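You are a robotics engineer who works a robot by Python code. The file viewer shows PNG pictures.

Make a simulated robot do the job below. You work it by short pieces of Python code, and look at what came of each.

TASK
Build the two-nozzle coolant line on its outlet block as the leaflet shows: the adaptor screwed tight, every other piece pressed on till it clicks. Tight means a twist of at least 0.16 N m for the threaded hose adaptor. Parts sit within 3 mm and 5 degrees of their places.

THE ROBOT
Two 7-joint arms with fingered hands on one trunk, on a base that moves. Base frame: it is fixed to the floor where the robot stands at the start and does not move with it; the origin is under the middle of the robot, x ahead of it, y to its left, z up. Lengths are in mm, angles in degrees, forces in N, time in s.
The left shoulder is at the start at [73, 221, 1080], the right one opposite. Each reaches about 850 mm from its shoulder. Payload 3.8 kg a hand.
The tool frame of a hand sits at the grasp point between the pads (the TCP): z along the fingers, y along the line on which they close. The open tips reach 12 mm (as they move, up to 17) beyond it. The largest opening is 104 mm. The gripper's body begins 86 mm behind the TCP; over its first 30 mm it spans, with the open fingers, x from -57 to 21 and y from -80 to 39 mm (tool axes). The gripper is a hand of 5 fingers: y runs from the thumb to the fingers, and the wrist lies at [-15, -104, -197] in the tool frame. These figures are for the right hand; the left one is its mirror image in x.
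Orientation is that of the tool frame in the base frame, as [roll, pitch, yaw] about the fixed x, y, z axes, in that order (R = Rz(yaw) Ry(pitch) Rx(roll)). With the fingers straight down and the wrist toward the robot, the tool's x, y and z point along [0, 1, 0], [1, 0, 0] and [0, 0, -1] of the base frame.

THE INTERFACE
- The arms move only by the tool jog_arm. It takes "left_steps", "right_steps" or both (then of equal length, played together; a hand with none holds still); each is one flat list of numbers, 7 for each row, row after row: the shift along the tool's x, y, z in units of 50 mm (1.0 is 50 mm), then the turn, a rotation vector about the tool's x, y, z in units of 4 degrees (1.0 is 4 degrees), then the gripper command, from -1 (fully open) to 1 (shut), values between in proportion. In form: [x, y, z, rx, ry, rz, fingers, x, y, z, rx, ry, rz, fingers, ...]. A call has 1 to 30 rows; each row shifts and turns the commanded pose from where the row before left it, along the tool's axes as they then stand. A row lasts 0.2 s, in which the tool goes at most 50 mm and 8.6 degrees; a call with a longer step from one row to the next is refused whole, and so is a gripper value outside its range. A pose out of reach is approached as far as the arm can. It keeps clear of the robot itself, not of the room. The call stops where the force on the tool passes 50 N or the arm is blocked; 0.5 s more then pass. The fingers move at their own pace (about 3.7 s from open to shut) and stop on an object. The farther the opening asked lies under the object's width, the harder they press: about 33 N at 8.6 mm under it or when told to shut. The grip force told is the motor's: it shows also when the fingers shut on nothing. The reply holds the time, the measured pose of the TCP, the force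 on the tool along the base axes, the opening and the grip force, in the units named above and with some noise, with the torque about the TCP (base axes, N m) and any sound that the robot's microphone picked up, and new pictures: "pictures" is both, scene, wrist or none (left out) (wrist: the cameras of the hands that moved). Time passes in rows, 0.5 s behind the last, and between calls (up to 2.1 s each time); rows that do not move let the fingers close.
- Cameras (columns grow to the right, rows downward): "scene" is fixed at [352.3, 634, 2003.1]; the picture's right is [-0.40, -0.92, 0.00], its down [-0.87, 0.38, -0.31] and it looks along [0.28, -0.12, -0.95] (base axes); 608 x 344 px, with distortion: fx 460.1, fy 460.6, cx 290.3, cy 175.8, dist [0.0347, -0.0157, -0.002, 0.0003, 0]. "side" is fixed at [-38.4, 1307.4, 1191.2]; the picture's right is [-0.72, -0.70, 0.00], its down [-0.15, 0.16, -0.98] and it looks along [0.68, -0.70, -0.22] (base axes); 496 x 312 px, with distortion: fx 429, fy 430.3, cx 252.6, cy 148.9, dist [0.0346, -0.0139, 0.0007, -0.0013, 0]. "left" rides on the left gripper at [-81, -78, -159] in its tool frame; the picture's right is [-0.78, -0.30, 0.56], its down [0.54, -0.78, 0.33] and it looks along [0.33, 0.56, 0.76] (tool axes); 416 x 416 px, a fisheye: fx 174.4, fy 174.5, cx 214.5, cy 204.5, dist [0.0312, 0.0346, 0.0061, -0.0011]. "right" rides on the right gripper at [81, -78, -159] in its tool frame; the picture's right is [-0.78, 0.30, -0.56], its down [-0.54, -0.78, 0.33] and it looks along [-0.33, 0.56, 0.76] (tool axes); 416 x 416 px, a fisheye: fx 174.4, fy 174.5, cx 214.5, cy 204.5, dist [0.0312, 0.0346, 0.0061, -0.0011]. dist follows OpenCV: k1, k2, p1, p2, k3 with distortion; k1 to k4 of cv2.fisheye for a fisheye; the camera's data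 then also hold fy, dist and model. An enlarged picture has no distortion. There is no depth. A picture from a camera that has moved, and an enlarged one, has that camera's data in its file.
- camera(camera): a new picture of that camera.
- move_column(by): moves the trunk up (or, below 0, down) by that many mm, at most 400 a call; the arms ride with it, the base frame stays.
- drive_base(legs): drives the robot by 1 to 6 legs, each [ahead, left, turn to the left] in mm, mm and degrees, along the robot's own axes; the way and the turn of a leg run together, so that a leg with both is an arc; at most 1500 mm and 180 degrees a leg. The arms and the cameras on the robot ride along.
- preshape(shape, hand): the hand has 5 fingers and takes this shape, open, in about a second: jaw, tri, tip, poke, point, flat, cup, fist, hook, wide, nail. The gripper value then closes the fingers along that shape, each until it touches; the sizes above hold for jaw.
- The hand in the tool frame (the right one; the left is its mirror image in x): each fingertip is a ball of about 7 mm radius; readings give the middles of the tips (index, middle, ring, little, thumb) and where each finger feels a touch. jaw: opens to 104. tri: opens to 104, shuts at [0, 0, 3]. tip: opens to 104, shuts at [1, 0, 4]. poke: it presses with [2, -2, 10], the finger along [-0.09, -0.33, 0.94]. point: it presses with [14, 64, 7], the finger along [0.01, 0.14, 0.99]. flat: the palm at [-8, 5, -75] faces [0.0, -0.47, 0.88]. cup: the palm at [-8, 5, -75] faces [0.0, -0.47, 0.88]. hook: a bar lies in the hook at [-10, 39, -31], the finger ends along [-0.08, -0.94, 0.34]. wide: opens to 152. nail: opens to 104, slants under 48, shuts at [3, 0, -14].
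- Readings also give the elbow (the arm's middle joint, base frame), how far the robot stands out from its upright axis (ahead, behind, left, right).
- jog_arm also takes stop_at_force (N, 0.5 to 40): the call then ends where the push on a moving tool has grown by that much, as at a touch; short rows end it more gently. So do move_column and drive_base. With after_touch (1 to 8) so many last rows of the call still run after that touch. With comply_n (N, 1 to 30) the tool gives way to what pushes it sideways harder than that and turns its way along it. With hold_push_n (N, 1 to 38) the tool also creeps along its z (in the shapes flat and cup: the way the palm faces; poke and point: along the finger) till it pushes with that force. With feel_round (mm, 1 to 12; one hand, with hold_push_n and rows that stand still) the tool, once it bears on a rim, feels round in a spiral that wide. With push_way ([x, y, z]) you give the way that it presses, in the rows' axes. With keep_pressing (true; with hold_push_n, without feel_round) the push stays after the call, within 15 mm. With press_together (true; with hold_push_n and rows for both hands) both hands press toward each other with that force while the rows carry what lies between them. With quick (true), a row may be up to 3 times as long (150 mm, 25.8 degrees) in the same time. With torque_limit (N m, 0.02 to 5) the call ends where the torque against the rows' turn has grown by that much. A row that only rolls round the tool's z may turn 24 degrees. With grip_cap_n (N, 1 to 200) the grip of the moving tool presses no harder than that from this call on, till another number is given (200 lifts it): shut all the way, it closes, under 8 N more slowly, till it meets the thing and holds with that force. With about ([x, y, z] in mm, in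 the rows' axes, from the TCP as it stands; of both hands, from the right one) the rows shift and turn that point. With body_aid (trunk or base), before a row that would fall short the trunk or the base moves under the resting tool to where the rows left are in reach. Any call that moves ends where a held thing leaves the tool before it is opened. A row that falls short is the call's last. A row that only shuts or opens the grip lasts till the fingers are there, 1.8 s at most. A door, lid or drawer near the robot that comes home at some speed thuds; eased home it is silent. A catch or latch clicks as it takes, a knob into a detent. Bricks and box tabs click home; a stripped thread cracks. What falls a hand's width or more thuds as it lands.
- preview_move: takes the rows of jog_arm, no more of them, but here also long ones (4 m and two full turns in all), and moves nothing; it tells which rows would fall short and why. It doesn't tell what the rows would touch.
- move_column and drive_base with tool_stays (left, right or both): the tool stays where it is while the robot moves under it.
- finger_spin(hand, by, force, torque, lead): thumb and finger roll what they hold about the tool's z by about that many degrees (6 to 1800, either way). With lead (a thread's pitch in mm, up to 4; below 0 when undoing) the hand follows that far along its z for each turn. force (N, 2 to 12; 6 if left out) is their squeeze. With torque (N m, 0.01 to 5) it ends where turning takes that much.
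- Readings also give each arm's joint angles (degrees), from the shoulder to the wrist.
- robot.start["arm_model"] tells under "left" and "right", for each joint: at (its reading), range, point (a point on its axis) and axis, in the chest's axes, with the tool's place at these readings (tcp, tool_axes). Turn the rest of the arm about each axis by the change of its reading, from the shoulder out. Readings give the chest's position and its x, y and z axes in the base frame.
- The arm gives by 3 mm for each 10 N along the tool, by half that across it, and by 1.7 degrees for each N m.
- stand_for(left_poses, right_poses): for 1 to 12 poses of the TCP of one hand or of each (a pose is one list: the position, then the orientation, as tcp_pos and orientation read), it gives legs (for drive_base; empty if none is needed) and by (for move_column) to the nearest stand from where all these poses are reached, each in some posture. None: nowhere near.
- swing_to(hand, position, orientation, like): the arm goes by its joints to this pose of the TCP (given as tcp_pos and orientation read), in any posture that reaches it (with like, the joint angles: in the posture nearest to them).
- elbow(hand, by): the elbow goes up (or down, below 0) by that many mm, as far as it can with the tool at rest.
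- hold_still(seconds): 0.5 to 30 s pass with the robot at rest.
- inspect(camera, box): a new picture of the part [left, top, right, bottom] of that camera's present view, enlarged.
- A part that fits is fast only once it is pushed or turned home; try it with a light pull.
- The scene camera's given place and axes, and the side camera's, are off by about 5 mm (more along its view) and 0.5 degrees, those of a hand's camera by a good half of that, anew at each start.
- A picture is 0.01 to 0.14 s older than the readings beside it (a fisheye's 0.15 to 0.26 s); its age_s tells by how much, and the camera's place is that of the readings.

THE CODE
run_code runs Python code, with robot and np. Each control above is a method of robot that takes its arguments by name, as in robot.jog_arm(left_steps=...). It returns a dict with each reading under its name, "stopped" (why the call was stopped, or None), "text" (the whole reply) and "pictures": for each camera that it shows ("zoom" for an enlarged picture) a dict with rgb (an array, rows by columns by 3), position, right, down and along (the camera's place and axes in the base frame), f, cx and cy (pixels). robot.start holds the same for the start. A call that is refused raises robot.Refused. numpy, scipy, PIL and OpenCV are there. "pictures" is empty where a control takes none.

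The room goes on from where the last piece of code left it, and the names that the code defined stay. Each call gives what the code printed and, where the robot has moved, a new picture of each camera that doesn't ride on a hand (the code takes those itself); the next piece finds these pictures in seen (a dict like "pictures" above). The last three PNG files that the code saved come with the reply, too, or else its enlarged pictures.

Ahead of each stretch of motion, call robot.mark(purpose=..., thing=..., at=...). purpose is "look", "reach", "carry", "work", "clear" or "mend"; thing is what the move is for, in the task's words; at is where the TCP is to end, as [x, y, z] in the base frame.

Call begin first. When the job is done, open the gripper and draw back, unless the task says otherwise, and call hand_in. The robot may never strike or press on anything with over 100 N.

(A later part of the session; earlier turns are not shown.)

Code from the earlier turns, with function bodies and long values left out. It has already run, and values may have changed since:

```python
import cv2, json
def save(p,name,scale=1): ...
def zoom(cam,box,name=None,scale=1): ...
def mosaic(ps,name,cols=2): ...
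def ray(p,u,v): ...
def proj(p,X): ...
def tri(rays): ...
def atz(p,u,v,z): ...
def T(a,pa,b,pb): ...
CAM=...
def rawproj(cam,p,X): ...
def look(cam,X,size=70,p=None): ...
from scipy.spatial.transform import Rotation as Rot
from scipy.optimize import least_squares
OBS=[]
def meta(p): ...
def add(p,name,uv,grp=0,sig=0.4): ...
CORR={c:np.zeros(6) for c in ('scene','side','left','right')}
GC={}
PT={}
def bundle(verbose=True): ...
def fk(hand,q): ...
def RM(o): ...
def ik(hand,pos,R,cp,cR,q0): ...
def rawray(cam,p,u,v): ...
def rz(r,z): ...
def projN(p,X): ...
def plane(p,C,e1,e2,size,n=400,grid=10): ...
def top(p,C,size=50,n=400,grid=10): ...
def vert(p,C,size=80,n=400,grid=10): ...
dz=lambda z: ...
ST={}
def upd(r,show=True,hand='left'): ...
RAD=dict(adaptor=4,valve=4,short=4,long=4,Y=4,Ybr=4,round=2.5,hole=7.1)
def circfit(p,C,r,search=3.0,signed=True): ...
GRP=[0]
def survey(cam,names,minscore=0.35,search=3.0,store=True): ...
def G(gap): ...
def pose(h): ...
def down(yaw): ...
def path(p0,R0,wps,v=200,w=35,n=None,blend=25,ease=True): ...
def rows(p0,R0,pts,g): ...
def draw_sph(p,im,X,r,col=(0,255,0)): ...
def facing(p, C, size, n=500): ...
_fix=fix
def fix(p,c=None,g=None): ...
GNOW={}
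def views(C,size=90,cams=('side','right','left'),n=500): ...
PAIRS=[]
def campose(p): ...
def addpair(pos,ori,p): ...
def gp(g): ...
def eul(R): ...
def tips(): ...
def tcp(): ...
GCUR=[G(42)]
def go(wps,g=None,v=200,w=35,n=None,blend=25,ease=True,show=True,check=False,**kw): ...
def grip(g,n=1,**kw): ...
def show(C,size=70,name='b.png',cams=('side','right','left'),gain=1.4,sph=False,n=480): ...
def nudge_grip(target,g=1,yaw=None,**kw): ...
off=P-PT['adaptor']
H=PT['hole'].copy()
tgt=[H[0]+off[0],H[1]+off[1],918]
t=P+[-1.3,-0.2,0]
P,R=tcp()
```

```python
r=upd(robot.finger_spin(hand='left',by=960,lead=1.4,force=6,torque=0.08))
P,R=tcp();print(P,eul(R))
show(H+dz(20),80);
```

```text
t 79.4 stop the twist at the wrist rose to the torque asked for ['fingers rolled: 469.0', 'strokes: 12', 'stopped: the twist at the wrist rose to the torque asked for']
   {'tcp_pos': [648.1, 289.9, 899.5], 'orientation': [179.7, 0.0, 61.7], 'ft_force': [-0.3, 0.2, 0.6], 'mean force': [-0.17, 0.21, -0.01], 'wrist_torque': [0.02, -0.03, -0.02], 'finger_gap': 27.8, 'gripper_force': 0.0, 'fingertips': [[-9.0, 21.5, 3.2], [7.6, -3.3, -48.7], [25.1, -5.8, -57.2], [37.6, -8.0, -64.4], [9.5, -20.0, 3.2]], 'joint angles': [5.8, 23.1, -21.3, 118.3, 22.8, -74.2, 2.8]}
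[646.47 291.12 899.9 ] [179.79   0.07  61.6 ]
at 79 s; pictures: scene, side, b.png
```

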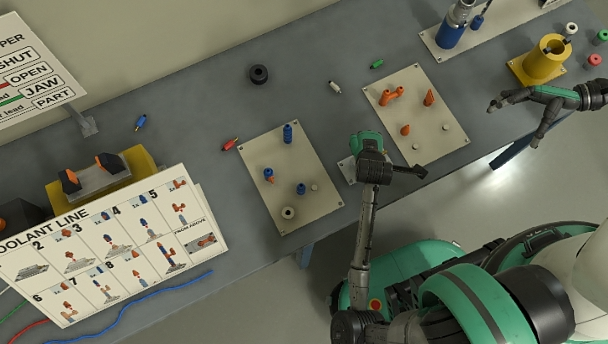

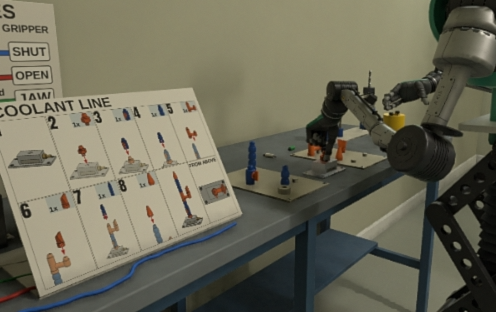

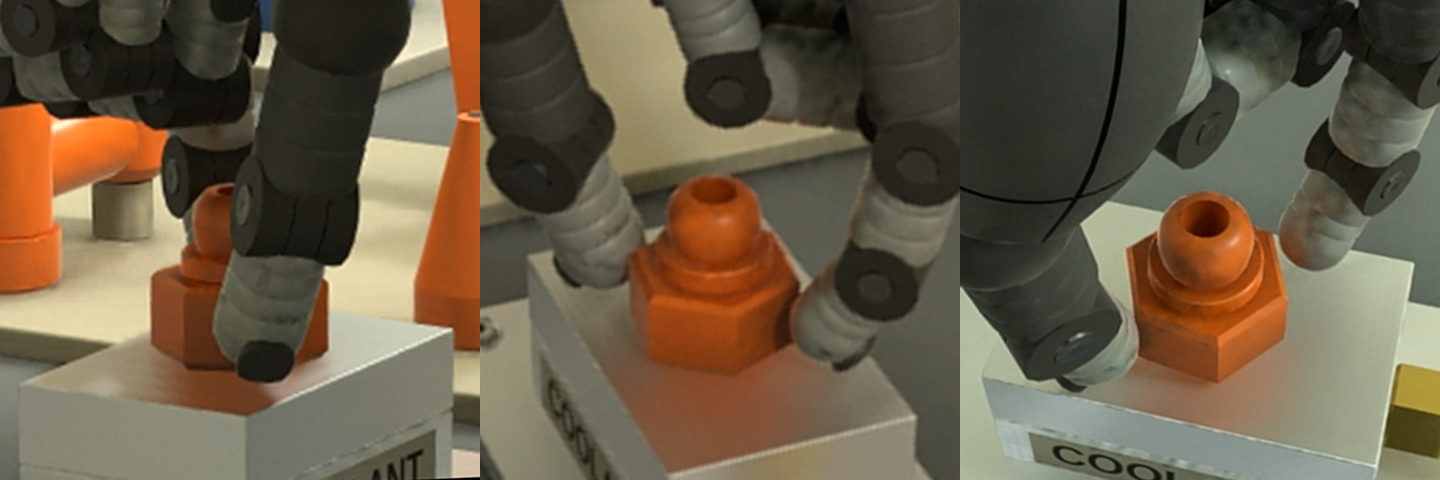

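```python
def poly(o,X,col=(0,255,0),closed=True):
    cv2.polylines(o['rgb'],[(projN(o,X)*16).astype(np.int32)],closed,col,1,cv2.LINE_AA,4)
def hexpts(C,a,r=15.01): 
    t=np.radians(a+60*np.arange(6));return np.array(C)+np.stack([r*np.cos(t),r*np.sin(t),0*t],1)
def circ(C,r,ax=(0,0,1)):
    ax=np.array(ax,float);ax/=np.linalg.norm(ax);a=np.cross(ax,[1,0,0]);a/=np.linalg.norm(a);b=np.cross(ax,a)
    t=np.linspace(0,2*np.pi,48)[:,None];return np.array(C)+r*(np.cos(t)*a+np.sin(t)*b)
def bore(C,cams=('right','left'),r=4,search=4):
    rs=[]
    for c in cams:
        p=look(c,C,50);X,s,_=circfit(p,C,r,search);o=fix(p)['position'];d=X-o;rs.append((o,d/np.linalg.norm(d)));print('  ',c,X,round(s,2))
    return tri(rs) if len(rs)>1 else (X,0)
print(bore(H+dz(28)))
pl=look('left',H+dz(14),70);ps=look('side',H+dz(10),45);pr=look('right',H+dz(10),60)
V=[top(pl,H+dz(13.4),50,480),top(pr,H+dz(13.4),50,480),vert(ps,H+dz(10),48,480,5)]
for p in (ps,pr,pl):
    o=facing(p,H+dz(10),48,480);o['rgb']=np.clip(o['rgb']*1.5,0,255).astype(np.uint8);poly(o,hexpts(H,25));V.append(o)
mosaic(V,'b.png',3)
```

```text
right [647.55 295.68 913.53] 0.29
   left [646.15 291.08 913.53] 0.49
(array([645.32, 290.75, 916.07]), [0.9056109708993965, 0.9056109708992192])
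at 79 s; pictures: b.png
```

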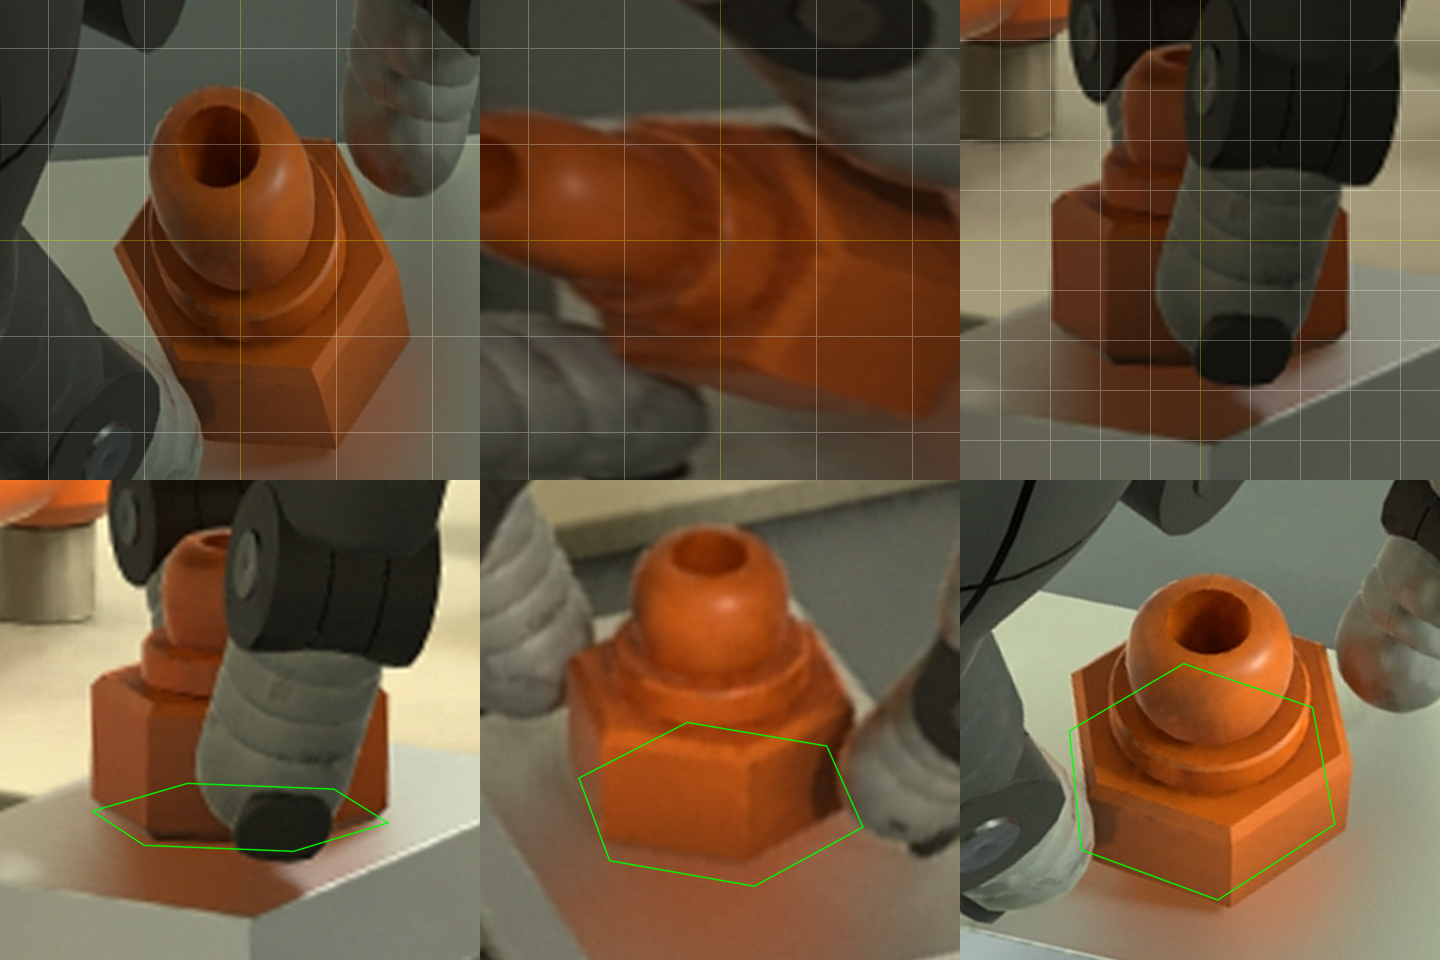

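```python
r=upd(robot.finger_spin(hand='left',by=400,lead=1.4,force=10,torque=0.23))
P,R=tcp();print(P,eul(R))
def hexview(a=25):
    pl=look('left',H+dz(14),70);ps=look('side',H+dz(10),45);pr=look('right',H+dz(10),60)
    V=[top(pl,H+dz(13.4),50,480),top(pr,H+dz(13.4),50,480),vert(ps,H+dz(10),48,480,5)]
    for p in (ps,pr,pl):
        o=facing(p,H+dz(10),48,480);o['rgb']=np.clip(o['rgb']*1.5,0,255).astype(np.uint8);poly(o,hexpts(H,a));V.append(o)
    mosaic(V,'b.png',3)
hexview()
```

```text
t 126.9 stop the grip shut on nothing ['fingers rolled: 261.0', 'strokes: 10', 'stopped: the grip shut on nothing']
   {'tcp_pos': [648.3, 309.7, 903.7], 'orientation': [-180.0, 0.6, -79.3], 'ft_force': [-0.6, 1.9, 0.5], 'mean force': [-1.75, 2.44, 0.22], 'wrist_torque': [0.0, 0.02, -0.03], 'finger_gap': 0.8, 'gripper_force': 5.7, 'fingertips': [[-0.9, 10.3, 4.3], [9.6, -4.0, -49.1], [25.1, -6.3, -58.1], [35.3, -8.6, -64.3], [-0.7, -1.3, 1.9]], 'joint angles': [62.9, 24.6, -71.9, 66.9, 92.6, -108.1, -126.4]}
[648.98 309.84 904.58] [-179.97    0.63  -79.28]
at 127 s; pictures: scene, side, b.png
```

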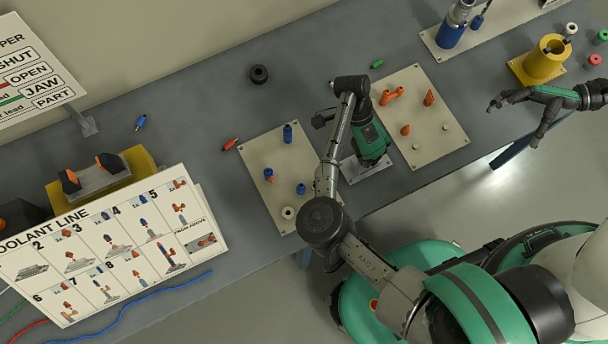

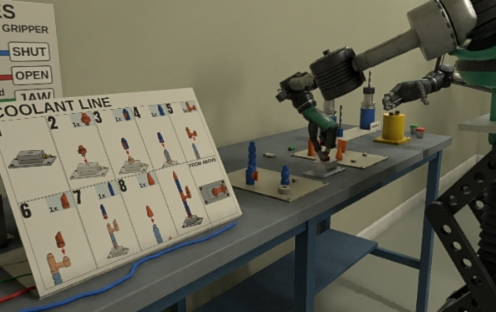

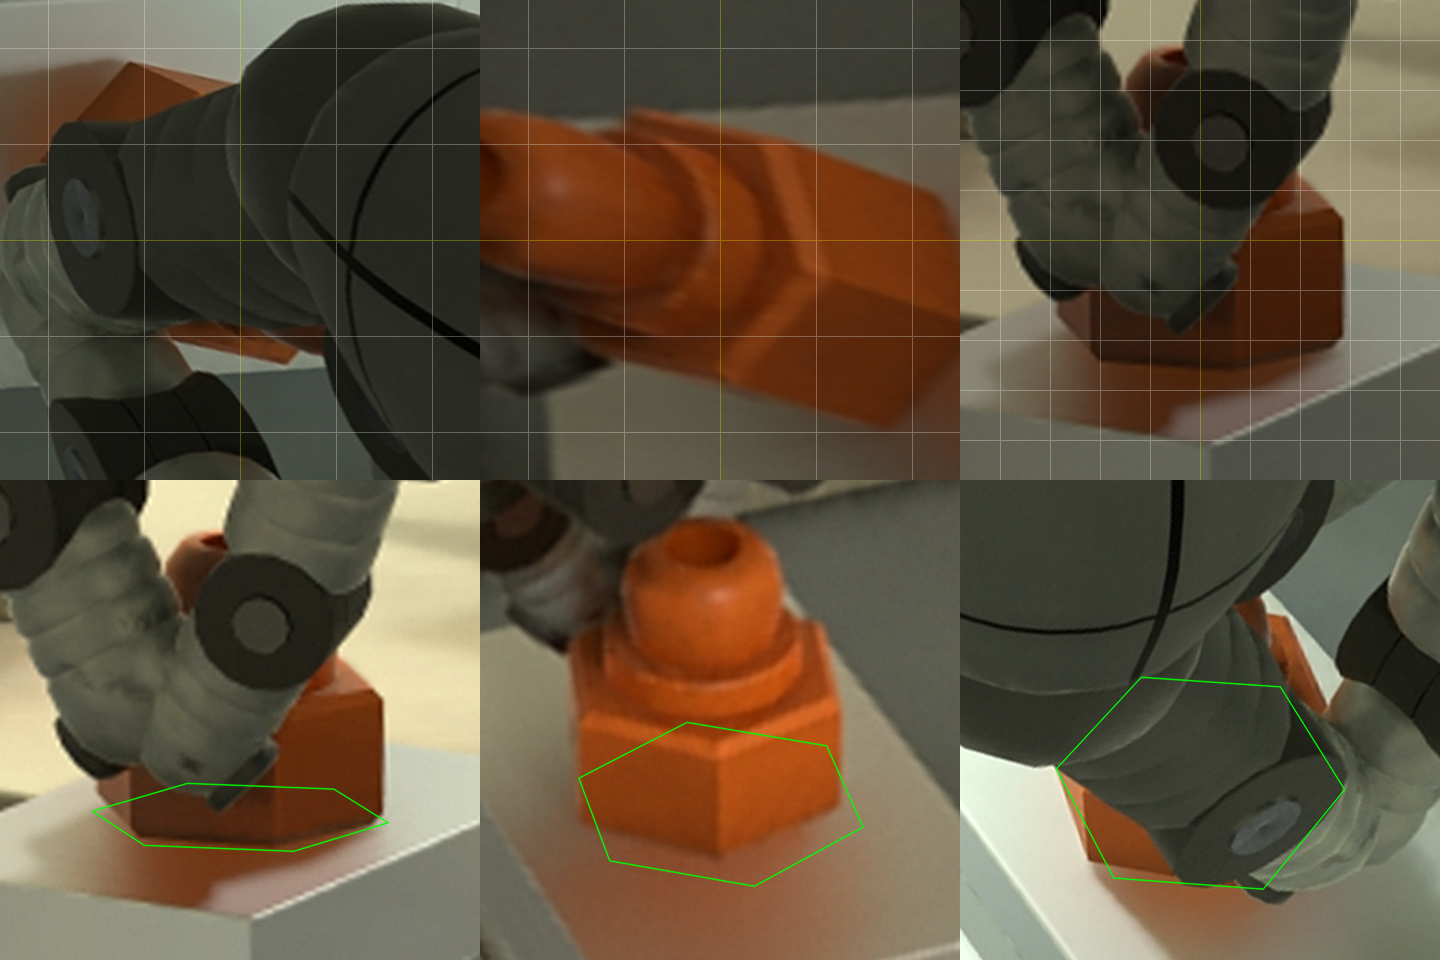

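```python
robot.mark(purpose='mend',thing='threaded hose adaptor',at=[647.5,292.5,940])
go([([648.5,315,930],-72),([647.5,292.8,942],77)],g=G(50),v=60,w=40,blend=15,check=True)
r=upd(robot.preshape(shape='tri',hand='left'));GCUR[0]=-1
print(r['right_tcp_pos'],r['chest position'])
hexview(17)
```

```text
t 131.8 stop None ["left joints allow a turn about the tool's z of: [220.0, -110.0]"]
   {'tcp_pos': [646.7, 290.9, 940.1], 'orientation': [179.7, 0.4, 76.7], 'ft_force': [-0.3, 0.5, -0.3], 'wrist_torque': [0.0, -0.01, -0.03], 'finger_gap': 48.5, 'gripper_force': 0.0, 'fingertips': [[-0.6, 32.2, 4.2], [8.5, -4.3, -47.2], [25.0, -6.4, -55.4], [36.1, -8.0, -61.7], [-0.3, -33.2, 2.8]], 'joint angles': [39.5, 50.9, -59.3, 124.0, 28.6, -71.4, 52.9], "joints allow a turn about the tool's z of": [220.0, -110.0]}
   tcp [647.57 292.02 939.65] [179.69   0.49  76.61] aim [647.5 292.8 942. ]
t 132.7 stop None []
   {'tcp_pos': [646.7, 290.8, 940.0], 'orientation': [179.7, 0.4, 76.6], 'ft_force': [0.3, 0.2, 0.8], 'wrist_torque': [-0.01, -0.04, -0.02], 'finger_gap': 94.0, 'gripper_force': 0.0, 'fingertips': [[-9.1, 59.0, 3.5], [9.6, 54.3, 4.3], [25.0, -6.4, -55.4], [36.1, -8.0, -61.7], [0.3, -58.3, 2.1]], 'joint angles': [39.6, 50.9, -59.3, 124.0, 28.6, -71.5, 52.8]}
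[551.0, 5.2, 1039.6] [199.6, 181.0, 1273.9]
at 133 s; pictures: scene, side, b.png
```

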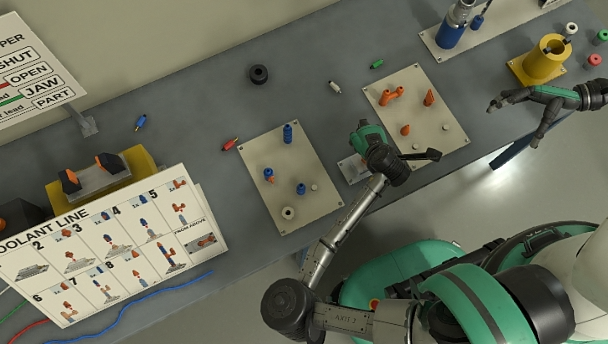

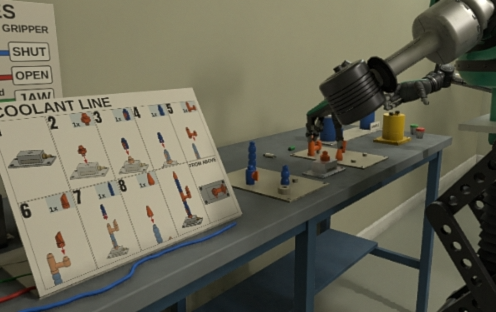

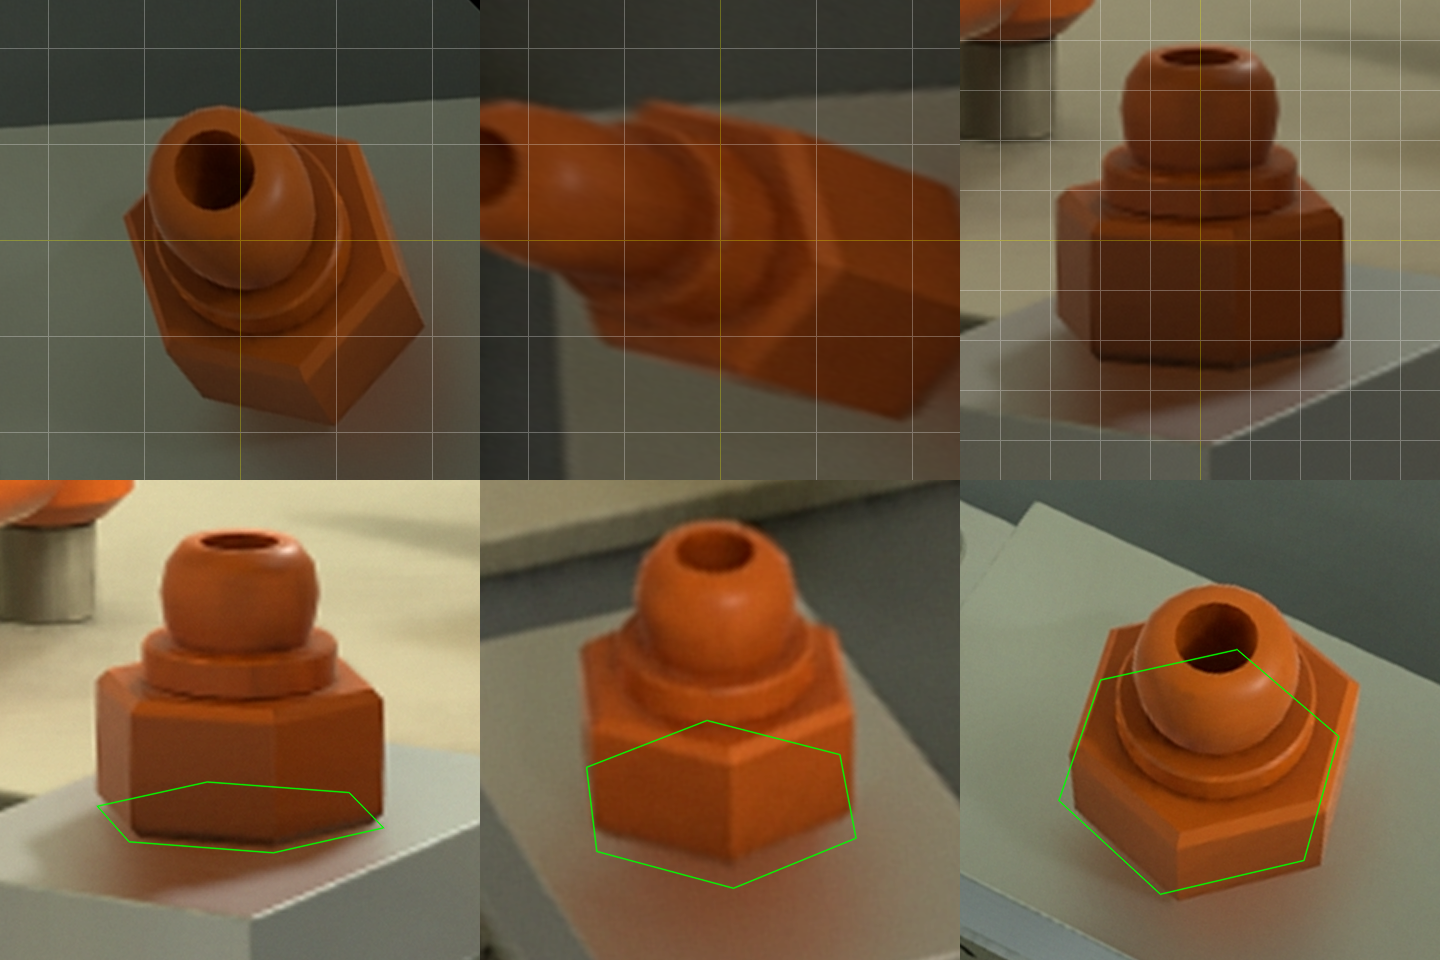

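```python
p11=gp(11);c11,M11=campose(p11);vmid=M11.T@(np.array([601.03,533.25,942.15])-c11)
TIES=[('tipmid1',11,c11,M11,vmid)]
def bundle(verbose=True):
    names=sorted({o['name'] for o in OBS});cams=list(CORR)
    names=[n for n in names if len({(o['p']['cam'],o['grp'] if o['p']['cam'] not in CAM else 0) for o in OBS if o['name']==n})>1]
    obs=[o for o in OBS if o['name'] in names]
    grps=sorted({(o['p']['cam'],o['grp']) for o in obs if o['p']['cam'] not in CAM})
    x0=np.concatenate([CORR[c] for c in cams]+[PT[n] for n in names]+[np.zeros(6*len(grps))])
    Rm=np.array([campose(o['p'])[1] for o in obs]);pos=np.array([o['p']['position'] for o in obs])
    dc=np.array([[(o['uv'][0]-o['p']['cx'])/o['p']['f'],(o['uv'][1]-o['p']['cy'])/o['p']['f'],1] for o in obs]);dc/=np.linalg.norm(dc,axis=1)[:,None]
    ci=np.array([cams.index(o['p']['cam']) for o in obs]);ni=np.array([names.index(o['name']) for o in obs])
    gi=np.array([grps.index((o['p']['cam'],o['grp'])) if o['p']['cam'] not in CAM else len(grps) for o in obs]);sg=np.array([o['sig'] for o in obs])*0.7
    sp=np.array([[4,4,12,.4,.4,.4]]*2+[[2.5,2.5,5,.25,.25,.25]]*2)
    def parts(x):
        C=x[:24].reshape(4,6);X=x[24:24+3*len(names)].reshape(-1,3);G_=np.vstack([x[24+3*len(names):].reshape(-1,6),np.zeros(6)])
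        c=C[ci]+G_[gi]
        o=pos+np.einsum('nij,nj->ni',Rm,c[:,:3]);d=np.einsum('nij,nj->ni',Rm,Rot.from_rotvec(np.radians(c[:,3:])).apply(dc))
        return C,X,G_,np.cross(X[ni]-o,d)
    def res(x):
        C,X,G_,e=parts(x);t=[]
        for n,g,c,M,v in TIES:
            gg=G_[grps.index(('left',g))];t.append((X[names.index(n)]-c-M@(gg[:3]+Rot.from_rotvec(np.radians(gg[3:])).apply(v)))/0.4)
        return np.concatenate([(e/sg[:,None]).ravel(),(C/sp).ravel(),(G_[:-1]/np.array([.8,.8,.8,.08,.08,.08])).ravel()]+t)
    s=least_squares(res,x0,loss='soft_l1',f_scale=2)
    C,X,G_,e=parts(s.x);sd=np.sqrt(np.diag(np.linalg.inv(s.jac.T@s.jac)))
    for i,c in enumerate(cams): CORR[c]=C[i]
    for i,n in enumerate(names): PT[n]=X[i]
    for i,g in enumerate(grps): GC[g]=G_[i]
    en=np.linalg.norm(e,axis=1);print('rms',np.sqrt((en**2).mean()).round(2),'n',len(en),'big',[(o['p']['cam'],o['grp'],o['name'],round(v,1)) for o,v in zip(obs,en) if v>0.7])
    if verbose:
        for i,c in enumerate(cams): print(c,CORR[c],sd[6*i:6*i+6])
        for i,n in enumerate(names): print(n,PT[n],sd[24+3*i:27+3*i])
        for g in grps: print(g,GC[g])
p12=[o['p'] for o in OBS if o['p']['cam']=='right' and o['grp']==12][0]
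_look=look
def look(cam,X,size=70,p=None):
    q=_look(cam,X,size,p)
    if cam=='right':
        for k in ('position','right','down','along'): q[k]=p12[k]
    return q
PT['A']=H+dz(28.4);RAD['A']=4
v=survey('left',['A','valve','short','long','Y','Ybr','round'],search=4)+survey('side',['A'])
n0=len(OBS);v+=survey('right',['A','valve','short','long','Y','Ybr'],search=4)
for o in OBS[n0:]: o['grp']=12
mosaic(v,'a.png',7);bundle();GNOW['right']=GC[('right',12)]
```

```text
left 15 {'A': array([-0.7, -2.3]), 'short': array([-0.3, -3.8]), 'Y': array([-2.2, -1.6]), 'Ybr': array([-1.9, -1.4]), 'round': array([-1.2, -1.4])}
side 16 {'A': array([-0.4,  0.6])}
right 17 {'A': array([1.1, 1.7]), 'long': array([2.9, 3. ]), 'Y': array([0.6, 0. ]), 'Ybr': array([ 0.2, -0.2])}
rms 0.39 n 117 big [('left', 0, 'short', np.float64(0.8)), ('right', 12, 'Y', np.float64(0.8)), ('right', 12, 'Ybr', np.float64(0.8)), ('right', 12, 'A', np.float64(1.6)), ('right', 12, 'long', np.float64(2.9)), ('right', 12, 'Y', np.float64(0.7))]
scene [ 5.33 -1.2  12.85  0.09 -0.16 -0.29] [2.47 2.47 1.76 0.13 0.13 0.08]
side [ 2.47  0.2  -2.64  0.18  0.07  0.05] [1.69 1.7  2.03 0.08 0.09 0.09]
left [ 3.28  0.53 -0.63 -0.23 -0.04 -0.07] [0.51 0.52 0.62 0.09 0.08 0.09]
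right [-2.28 -1.55 -2.18  0.22  0.3   0.33] [0.98 1.02 0.93 0.08 0.1  0.09]
A [648.55 292.16 914.37] [0.71 0.67 0.68]
Y [786.18 171.68 922.26] [0.83 0.77 0.77]
Ybr [789.15 125.71 900.68] [0.87 0.82 0.81]
adaptor [602.54 529.35 897.76] [0.68 0.64 0.65]
flat [737.82  60.65 900.14] [0.94 0.88 0.9 ]
hole [648.13 292.11 885.78] [0.71 0.66 0.68]
long [787.89 451.57 945.87] [0.73 0.68 0.67]
round [686.67 156.87 898.33] [0.8  0.74 0.77]
short [645.07 475.51 905.81] [0.67 0.63 0.64]
stubL [638.25 441.53 864.11] [0.71 0.67 0.7 ]
stubR1 [637.04 151.51 865.21] [0.86 0.77 0.84]
tipmid1 [601.54 533.43 942.07] [0.64 0.6  0.61]
valve [712.14 536.61 905.93] [0.72 0.68 0.68]
('left', 0) [ 0.98  0.19 -0.4  -0.    0.03 -0.  ]
('left', 3) [-0.01  0.07 -0.19  0.01  0.   -0.04]
('left', 7) [ 0.53 -0.05  1.    0.02  0.02  0.11]
('left', 11) [-0.25 -0.11  0.3  -0.   -0.02 -0.  ]
('left', 15) [-1.24  0.21 -0.21 -0.05 -0.04 -0.05]
('right', 0) [-0.18  0.05  0.52 -0.03  0.04 -0.06]
('right', 4) [ 0.77  0.63 -0.59 -0.05  0.05 -0.01]
('right', 8) [-0.36 -0.47 -0.12  0.02 -0.04  0.02]
('right', 12) [-0.39 -0.34  0.12  0.09 -0.02  0.08]
at 138 s; pictures: a.png
```

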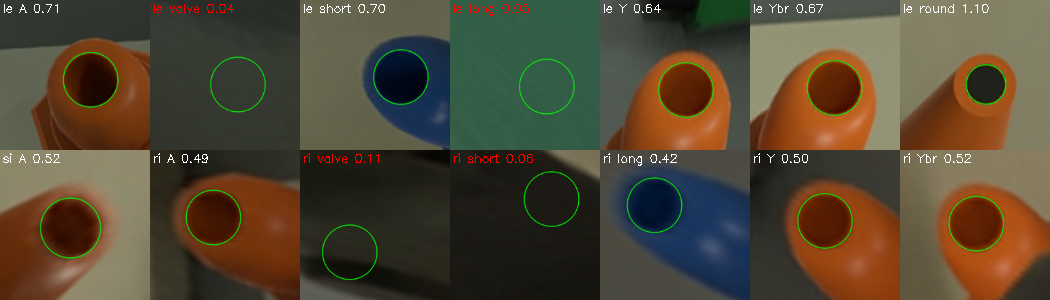

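```python
del OBS[n0:]
p12=meta(robot.camera(camera='right')['pictures']['right']);GNOW.pop('right')
bundle(False)
v=survey('right',['A','long','Y','Ybr'],search=5);gR=GRP[0]
mosaic(v,'a.png',7);bundle();GNOW['right']=GC[('right',gR)]
def reg(names,cam='left',search=4):
    GNOW.pop(cam,None) if cam=='left' else None
    g0=GNOW.get(cam,np.zeros(6))
    p0=robot.camera(camera=cam)['pictures'][cam];ob=[];vis=[]
    for n in names:
        uv,dist,f=rawproj(cam,p0,PT[n])
        if np.hypot(uv[0]-208,uv[1]-208)>185: continue
        p=look(cam,PT[n],50,p0);X,s,v=circfit(p,PT[n],RAD[n],search)
        if s>0.38: ob.append((n,p,projN(fix(p),X)));vis.append(v)
    def res(g):
        e=[np.cross(PT[n]-ray(_fix(p,None,g),*uv)[0],ray(_fix(p,None,g),*uv)[1])/0.25 for n,p,uv in ob]
        return np.concatenate(e+[(g-g0)/np.array([.8,.8,.8,.08,.08,.08])])
    s=least_squares(res,g0,loss='soft_l1',f_scale=2);GNOW[cam]=s.x
    print('reg',cam,s.x,{n:round(float(np.linalg.norm(s.fun[3*i:3*i+3])*.25),2) for i,(n,_,_) in enumerate(ob)})
    return vis
_tcp=tcp
def tcp():
    if 'left' not in GNOW:
        P,R=_tcp();P2,R2=pose('left');return (P+P2)/2,Rot.from_matrix([R,R2]).mean().as_matrix()
    p=robot.camera(camera='left')['pictures']['left'];p['cam']='left';q=_fix(p,np.zeros(6),GNOW['left'])
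    M=Rot.from_matrix([b for _,b in PAIRS]).mean().as_matrix();c,Mc=campose(q);R=Mc@M.T
    return c-R@np.array([-81,-78,-159.]),R
_upd=upd
def upd(r,show=True,hand='left'):
    GNOW.pop('left',None);return _upd(r,show,hand)
reg(['A','short','Y','Ybr','round']);P,R=tcp();print(P,eul(R))
```

```text
rms 0.19 n 113 big [('left', 0, 'short', np.float64(0.8))]
right 18 {'A': array([0.1, 1.8]), 'long': array([1.3, 3.1]), 'Y': array([0.5, 0.8]), 'Ybr': array([0.3, 0.5])}
rms 0.18 n 117 big [('left', 0, 'short', np.float64(0.8))]
scene [ 5.2  -0.54 12.98  0.13 -0.16 -0.26] [2.45 2.44 1.74 0.13 0.13 0.08]
side [ 2.12 -0.64 -3.04  0.14  0.08  0.1 ] [1.63 1.67 2.02 0.08 0.08 0.09]
left [ 3.31  0.7  -0.5  -0.21 -0.04 -0.02] [0.5  0.52 0.61 0.08 0.08 0.08]
right [-2.24 -2.15 -2.5   0.14  0.32  0.33] [0.93 0.97 0.89 0.07 0.1  0.08]
A [648.18 292.37 913.84] [0.7  0.64 0.62]
Y [786.3  171.6  921.81] [0.81 0.72 0.7 ]
Ybr [789.29 125.57 900.16] [0.85 0.76 0.75]
adaptor [602.66 529.55 897.73] [0.67 0.63 0.63]
flat [737.92  60.46 899.52] [0.92 0.83 0.84]
hole [648.21 292.26 885.5 ] [0.71 0.62 0.63]
long [788.02 451.63 945.68] [0.73 0.65 0.63]
round [686.71 156.86 897.84] [0.79 0.69 0.71]
short [645.18 475.69 905.72] [0.67 0.61 0.61]
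stubL [638.34 441.73 863.94] [0.71 0.65 0.67]
stubR1 [637.04 151.56 864.69] [0.84 0.73 0.79]
tipmid1 [601.66 533.58 942.09] [0.64 0.59 0.59]
valve [712.32 536.73 905.85] [0.71 0.66 0.65]
('left', 0) [ 0.89  0.23 -0.4  -0.01  0.03  0.01]
('left', 3) [-0.13  0.11 -0.25  0.01  0.01 -0.04]
('left', 7) [ 0.54 -0.1   0.99  0.03  0.02  0.09]
('left', 11) [-0.37 -0.16  0.4  -0.02 -0.02  0.01]
('left', 15) [-1.09  0.45 -0.34 -0.04 -0.05 -0.05]
('right', 0) [-0.23  0.27  0.45 -0.04  0.01 -0.05]
('right', 4) [ 0.76  0.68 -0.69 -0.05  0.03  0.  ]
('right', 8) [-0.54 -0.47  0.21  0.04 -0.04  0.02]
('right', 12) [-0.32 -0.61 -0.57  0.11 -0.02  0.1 ]
('right', 18) [ 0.16 -0.07  0.49 -0.03  0.04 -0.03]
reg left [-1.06  0.39 -0.31 -0.04 -0.05 -0.05] {'A': 0.02, 'short': 0.09, 'Y': 0.03, 'Ybr': 0.04, 'round': 0.1}
[647.5  293.17 940.39] [179.72   0.34  76.54]
at 142 s; pictures: a.png
```

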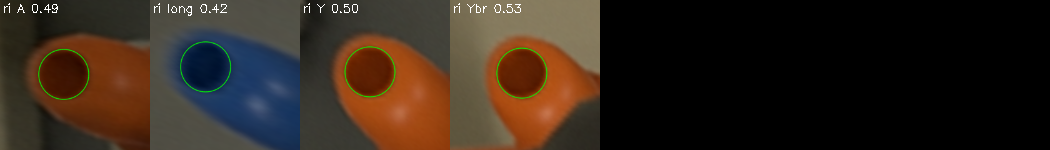

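```python
H=PT['hole'].copy()
robot.mark(purpose='mend',thing='threaded hose adaptor',at=[648.2,292.3,898])
go([([648.2,292.3,920],77.5),([648.2,292.3,898],77.5)],g=G(36),v=24,ease=False,stop_at_force=4)
reg(['A','short','Y','Ybr','round']);P,R=tcp();print(P,eul(R))
show(H+dz(15),70,sph=True);
```

```text
t 144.8 stop None ["left joints allow a turn about the tool's z of: [220.0, -120.0]"]
   {'tcp_pos': [648.3, 291.2, 898.7], 'orientation': [-179.7, -0.3, 77.5], 'ft_force': [0.3, -0.3, 0.1], 'wrist_torque': [-0.02, 0.0, -0.02], 'finger_gap': 36.0, 'gripper_force': 0.1, 'fingertips': [[-8.3, 24.9, 4.4], [8.8, 24.8, 4.0], [25.6, -7.1, -55.1], [36.1, -8.0, -61.7], [0.0, -26.4, 2.9]], 'touch': [[-12.3, 26.8, 11.8], None, None, None, None], 'joint angles': [36.4, 48.5, -61.7, 119.3, 23.1, -68.2, 54.0], "joints allow a turn about the tool's z of": [220.0, -120.0]}
   tcp [648.49 291.08 898.48] [-179.77   -0.28   77.51] aim [648.2 292.3 898. ]
reg left [-1.7  -0.03 -0.95  0.   -0.03 -0.  ] {'A': 0.17, 'short': 0.04, 'Y': 0.02, 'Ybr': 0.03, 'round': 0.08}
[648.94 291.98 900.  ] [-179.86   -0.29   77.54]
at 145 s; pictures: scene, side, b.png
```

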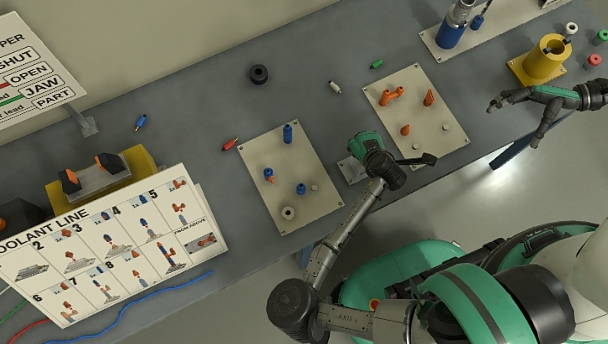

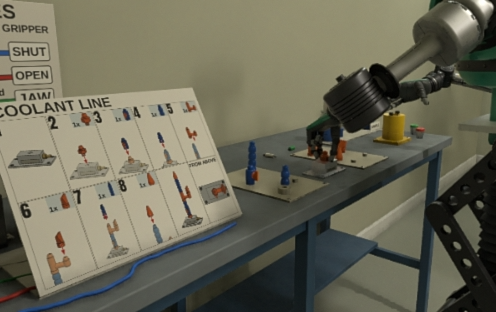

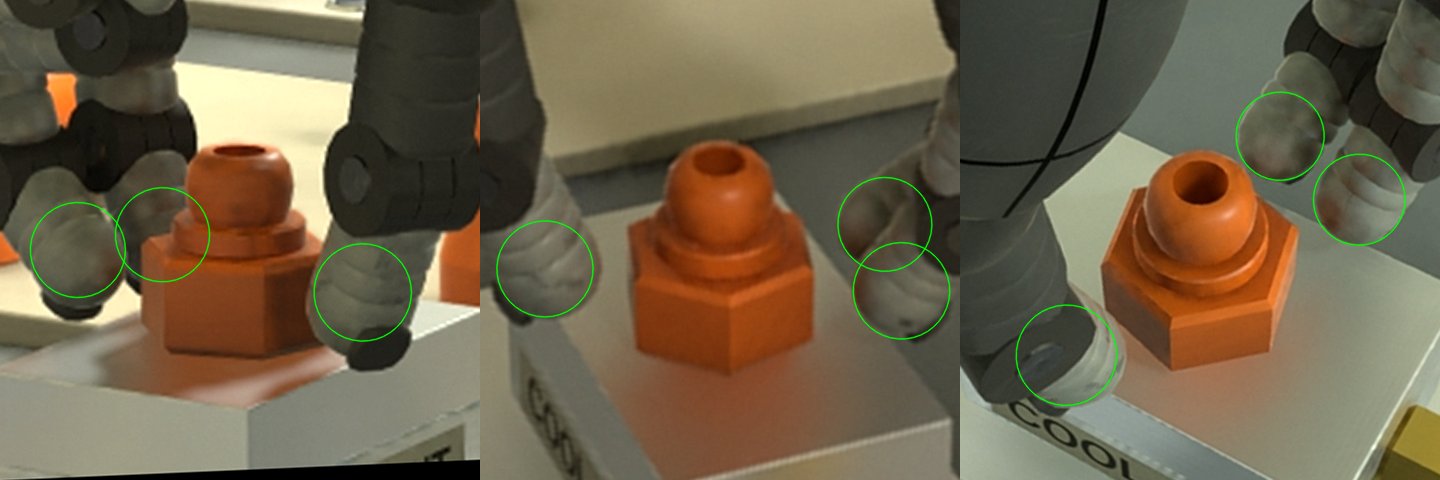

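```python
robot.mark(purpose='work',thing='threaded hose adaptor',at=[648.2,292.3,899])
grip(1,n=3,grip_cap_n=28)
reg(['A','short','Y','Ybr','round']);P,R=tcp();print(P,eul(R))
show(H+dz(15),70,sph=True);
```

```text
t 146.9 stop None ["left joints allow a turn about the tool's z of: [220.0, -120.0]"]
   {'tcp_pos': [648.2, 291.5, 898.6], 'orientation': [-179.8, -0.3, 77.6], 'ft_force': [-0.4, 0.8, 0.3], 'mean force': [0.49, 0.07, 0.19], 'wrist_torque': [-0.01, -0.01, 0.0], 'finger_gap': 19.3, 'gripper_force': 19.6, 'fingertips': [[-7.9, 14.5, 3.9], [8.1, 14.9, 4.0], [24.0, -8.3, -63.0], [36.4, -8.7, -67.8], [-0.1, -19.7, 2.2]], 'touch': [[-5.4, 11.2, 4.5], [5.2, 11.2, 4.8], None, None, [0.3, -14.5, 0.8]], 'joint angles': [36.4, 48.6, -61.7, 119.4, 23.0, -68.2, 54.0], "joints allow a turn about the tool's z of": [220.0, -120.0]}
   tcp [648.37 291.34 898.42] [-179.83   -0.3    77.57]
reg left [-0.87  0.44  0.41 -0.01 -0.01 -0.01] {'A': 0.13, 'short': 0.07, 'Y': 0.03, 'Ybr': 0.06, 'round': 0.08}
[648.88 292.22 898.28] [-179.85   -0.31   77.56]
at 147 s; pictures: scene, side, b.png
```

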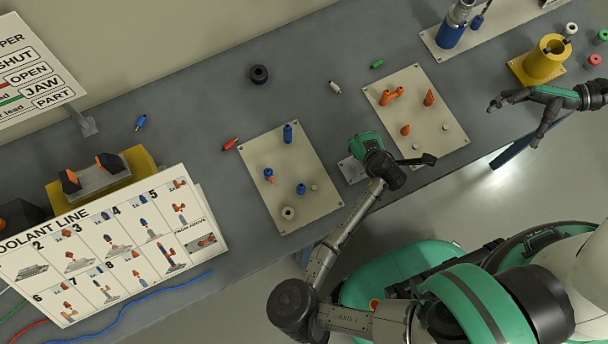

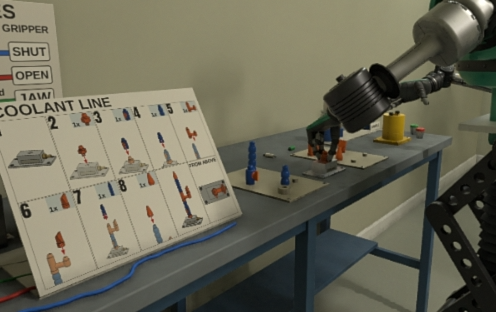

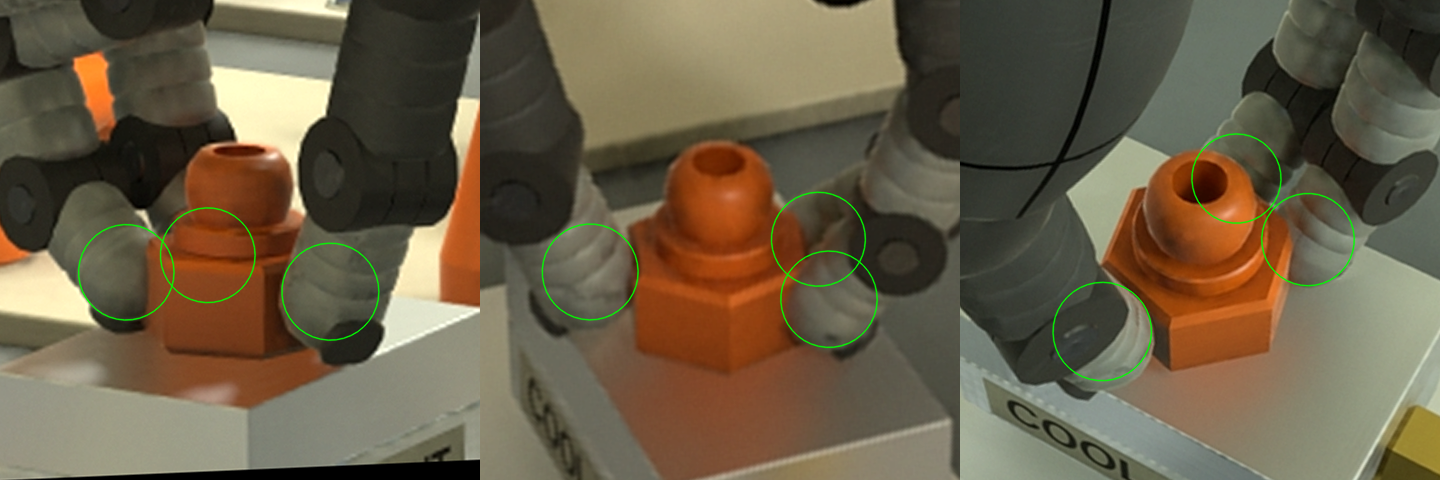

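```python
ab=R.T@(np.array([648.2,292.3,P[2]])-P);print(ab)
r=upd(robot.jog_arm(left_steps=[0,0,0,0,0,1.25/4,1]*16,torque_limit=0.22,about=[float(ab[0]),float(ab[1]),0]))
reg(['A','short','Y','Ybr','round']);P,R=tcp();print(P,eul(R))
hexview(17.5)
```

```text
[-0.07 -0.68  0.  ]
t 150.8 stop stopped in row 13 (left hand): the torque grew by the amount asked; the commanded pose is now the measured one ["left joints allow a turn about the tool's z of: [200.0, -80.0]", 'stopped in row 13 (left hand): the torque grew by the amount asked; the commanded pose is now the measured one']
   {'tcp_pos': [650.0, 292.1, 898.3], 'orientation': [179.9, -0.6, 63.6], 'ft_force': [-0.1, 1.0, 0.4], 'wrist_torque': [-0.04, -0.1, 0.18], 'finger_gap': 17.2, 'gripper_force': 28.5, 'fingertips': [[-8.9, 15.2, 4.0], [10.6, 12.6, 4.9], [26.2, -4.2, -65.2], [37.0, -5.3, -71.2], [0.0, -18.6, 1.7]], 'touch': [[-8.0, 10.9, 4.9], [7.2, 10.1, 5.5], None, None, [-2.5, -14.7, 2.3]], 'joint angles': [39.7, 52.6, -63.8, 118.1, 32.9, -57.9, 39.4], "joints allow a turn about the tool's z of": [200.0, -80.0]}
reg left [-0.31  0.9  -1.22 -0.01 -0.    0.02] {'A': 0.19, 'short': 0.03, 'Y': 0.08, 'Ybr': 0.06, 'round': 0.02}
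[649.71 293.1  898.25] [179.95  -0.47  63.69]
at 151 s; pictures: scene, side, b.png
```

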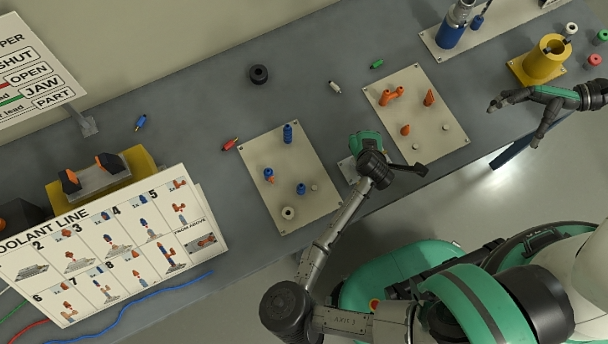

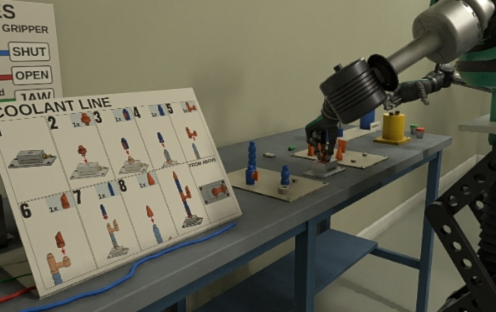

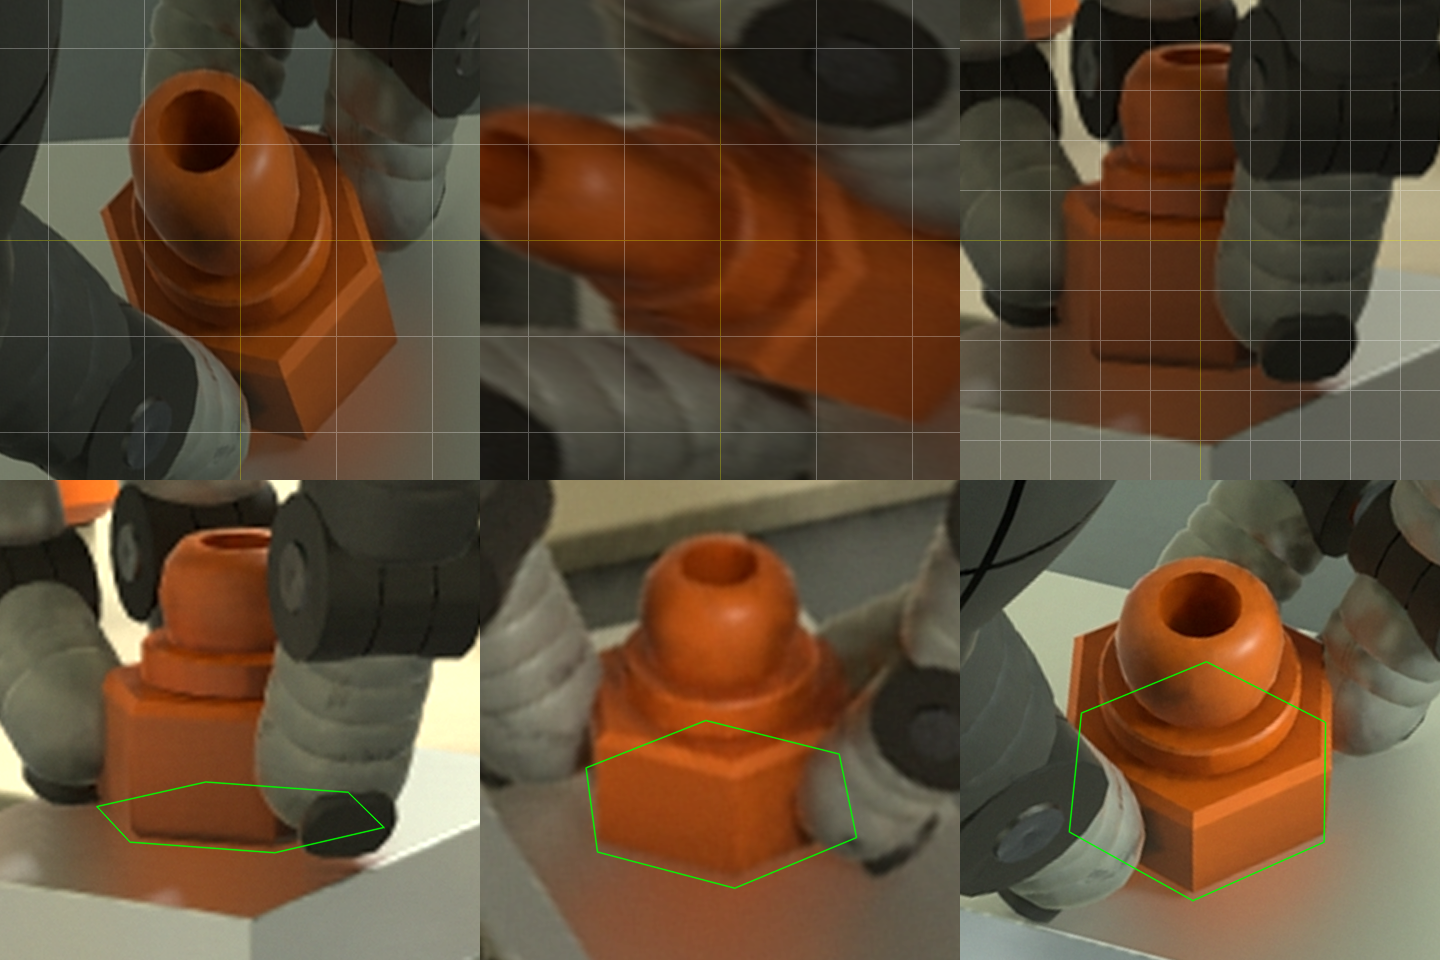

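```python
tz=[ST['left_wrist_torque'][2]]
for i in range(3):
    r=upd(robot.hold_still(seconds=0.5),show=i==2);tz.append(r['left_wrist_torque'][2])
print(tz,np.mean(tz))
```

```text
t 152.3 stop None []
   {'tcp_pos': [650.2, 292.1, 898.2], 'orientation': [179.8, -0.4, 63.8], 'ft_force': [0.2, -0.6, 0.0], 'mean force': [0.1, 0.6, 0.93], 'wrist_torque': [-0.03, -0.08, 0.21], 'finger_gap': 16.6, 'gripper_force': 28.0, 'fingertips': [[-8.9, 15.2, 4.0], [9.8, 11.7, 2.8], [26.2, -4.2, -65.2], [37.0, -5.3, -71.2], [1.0, -19.7, 2.0]], 'touch': [[-7.9, 11.1, 4.7], [6.9, 9.2, 6.4], None, None, [0.1, -14.7, 2.3]], 'joint angles': [39.6, 52.6, -63.7, 118.1, 32.8, -58.0, 39.5]}
[0.18, 0.2, 0.21, 0.21] 0.19999999999999998
at 152 s; pictures: scene, side
```

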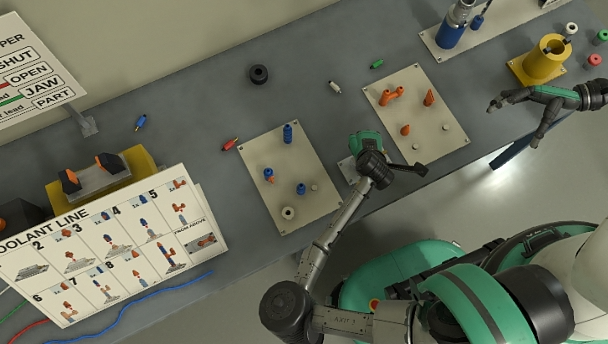

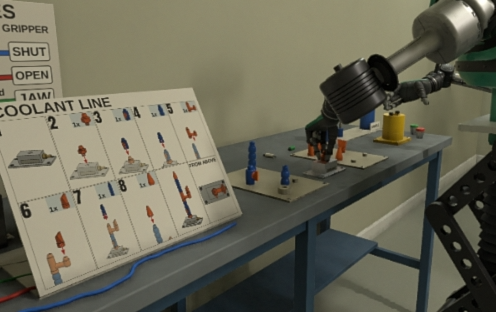

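```python
def u(a): return np.array([np.cos(np.radians(a)),np.sin(np.radians(a)),0])
def boxlines(o,C,a,r0,r1,w,z0,z1,col=(0,255,0)):
    e=u(a);n=u(a+90);Q=np.array([C+e*r0-n*w,C+e*r1-n*w,C+e*r1+n*w,C+e*r0+n*w])
    poly(o,Q+dz(z0),col);poly(o,Q+dz(z1),col)
    for q in Q[1:3]: poly(o,np.array([q+dz(z0),q+dz(z1)]),col)
C=PT['valve'];V=[]
ps=[look('scene',C-dz(25),80),look('side',C-dz(25),80),look('right',C-dz(25),100)]
for p in ps:
    o=facing(p,C-dz(25)+u(183)*5,64,480);o['rgb']=np.clip(o['rgb']*1.4,0,255).astype(np.uint8)
    boxlines(o,C,183.8,15,25,2.5,-12,-40);poly(o,circ(C,4));poly(o,circ(C-dz(50),12));V.append(o)
V+=[top(ps[0],C-dz(12)-[10,0,0],48,480),top(ps[2],C-dz(12)-[10,0,0],48,480),top(ps[0],C-dz(50),48,480)]
mosaic(V,'b.png',3)
a=look('scene',[728,712,1111],80);b=look('side',[728,712,1111],80);mosaic([a,b],'a.png')
```

```text
at 152 s; pictures: b.png, a.png
```

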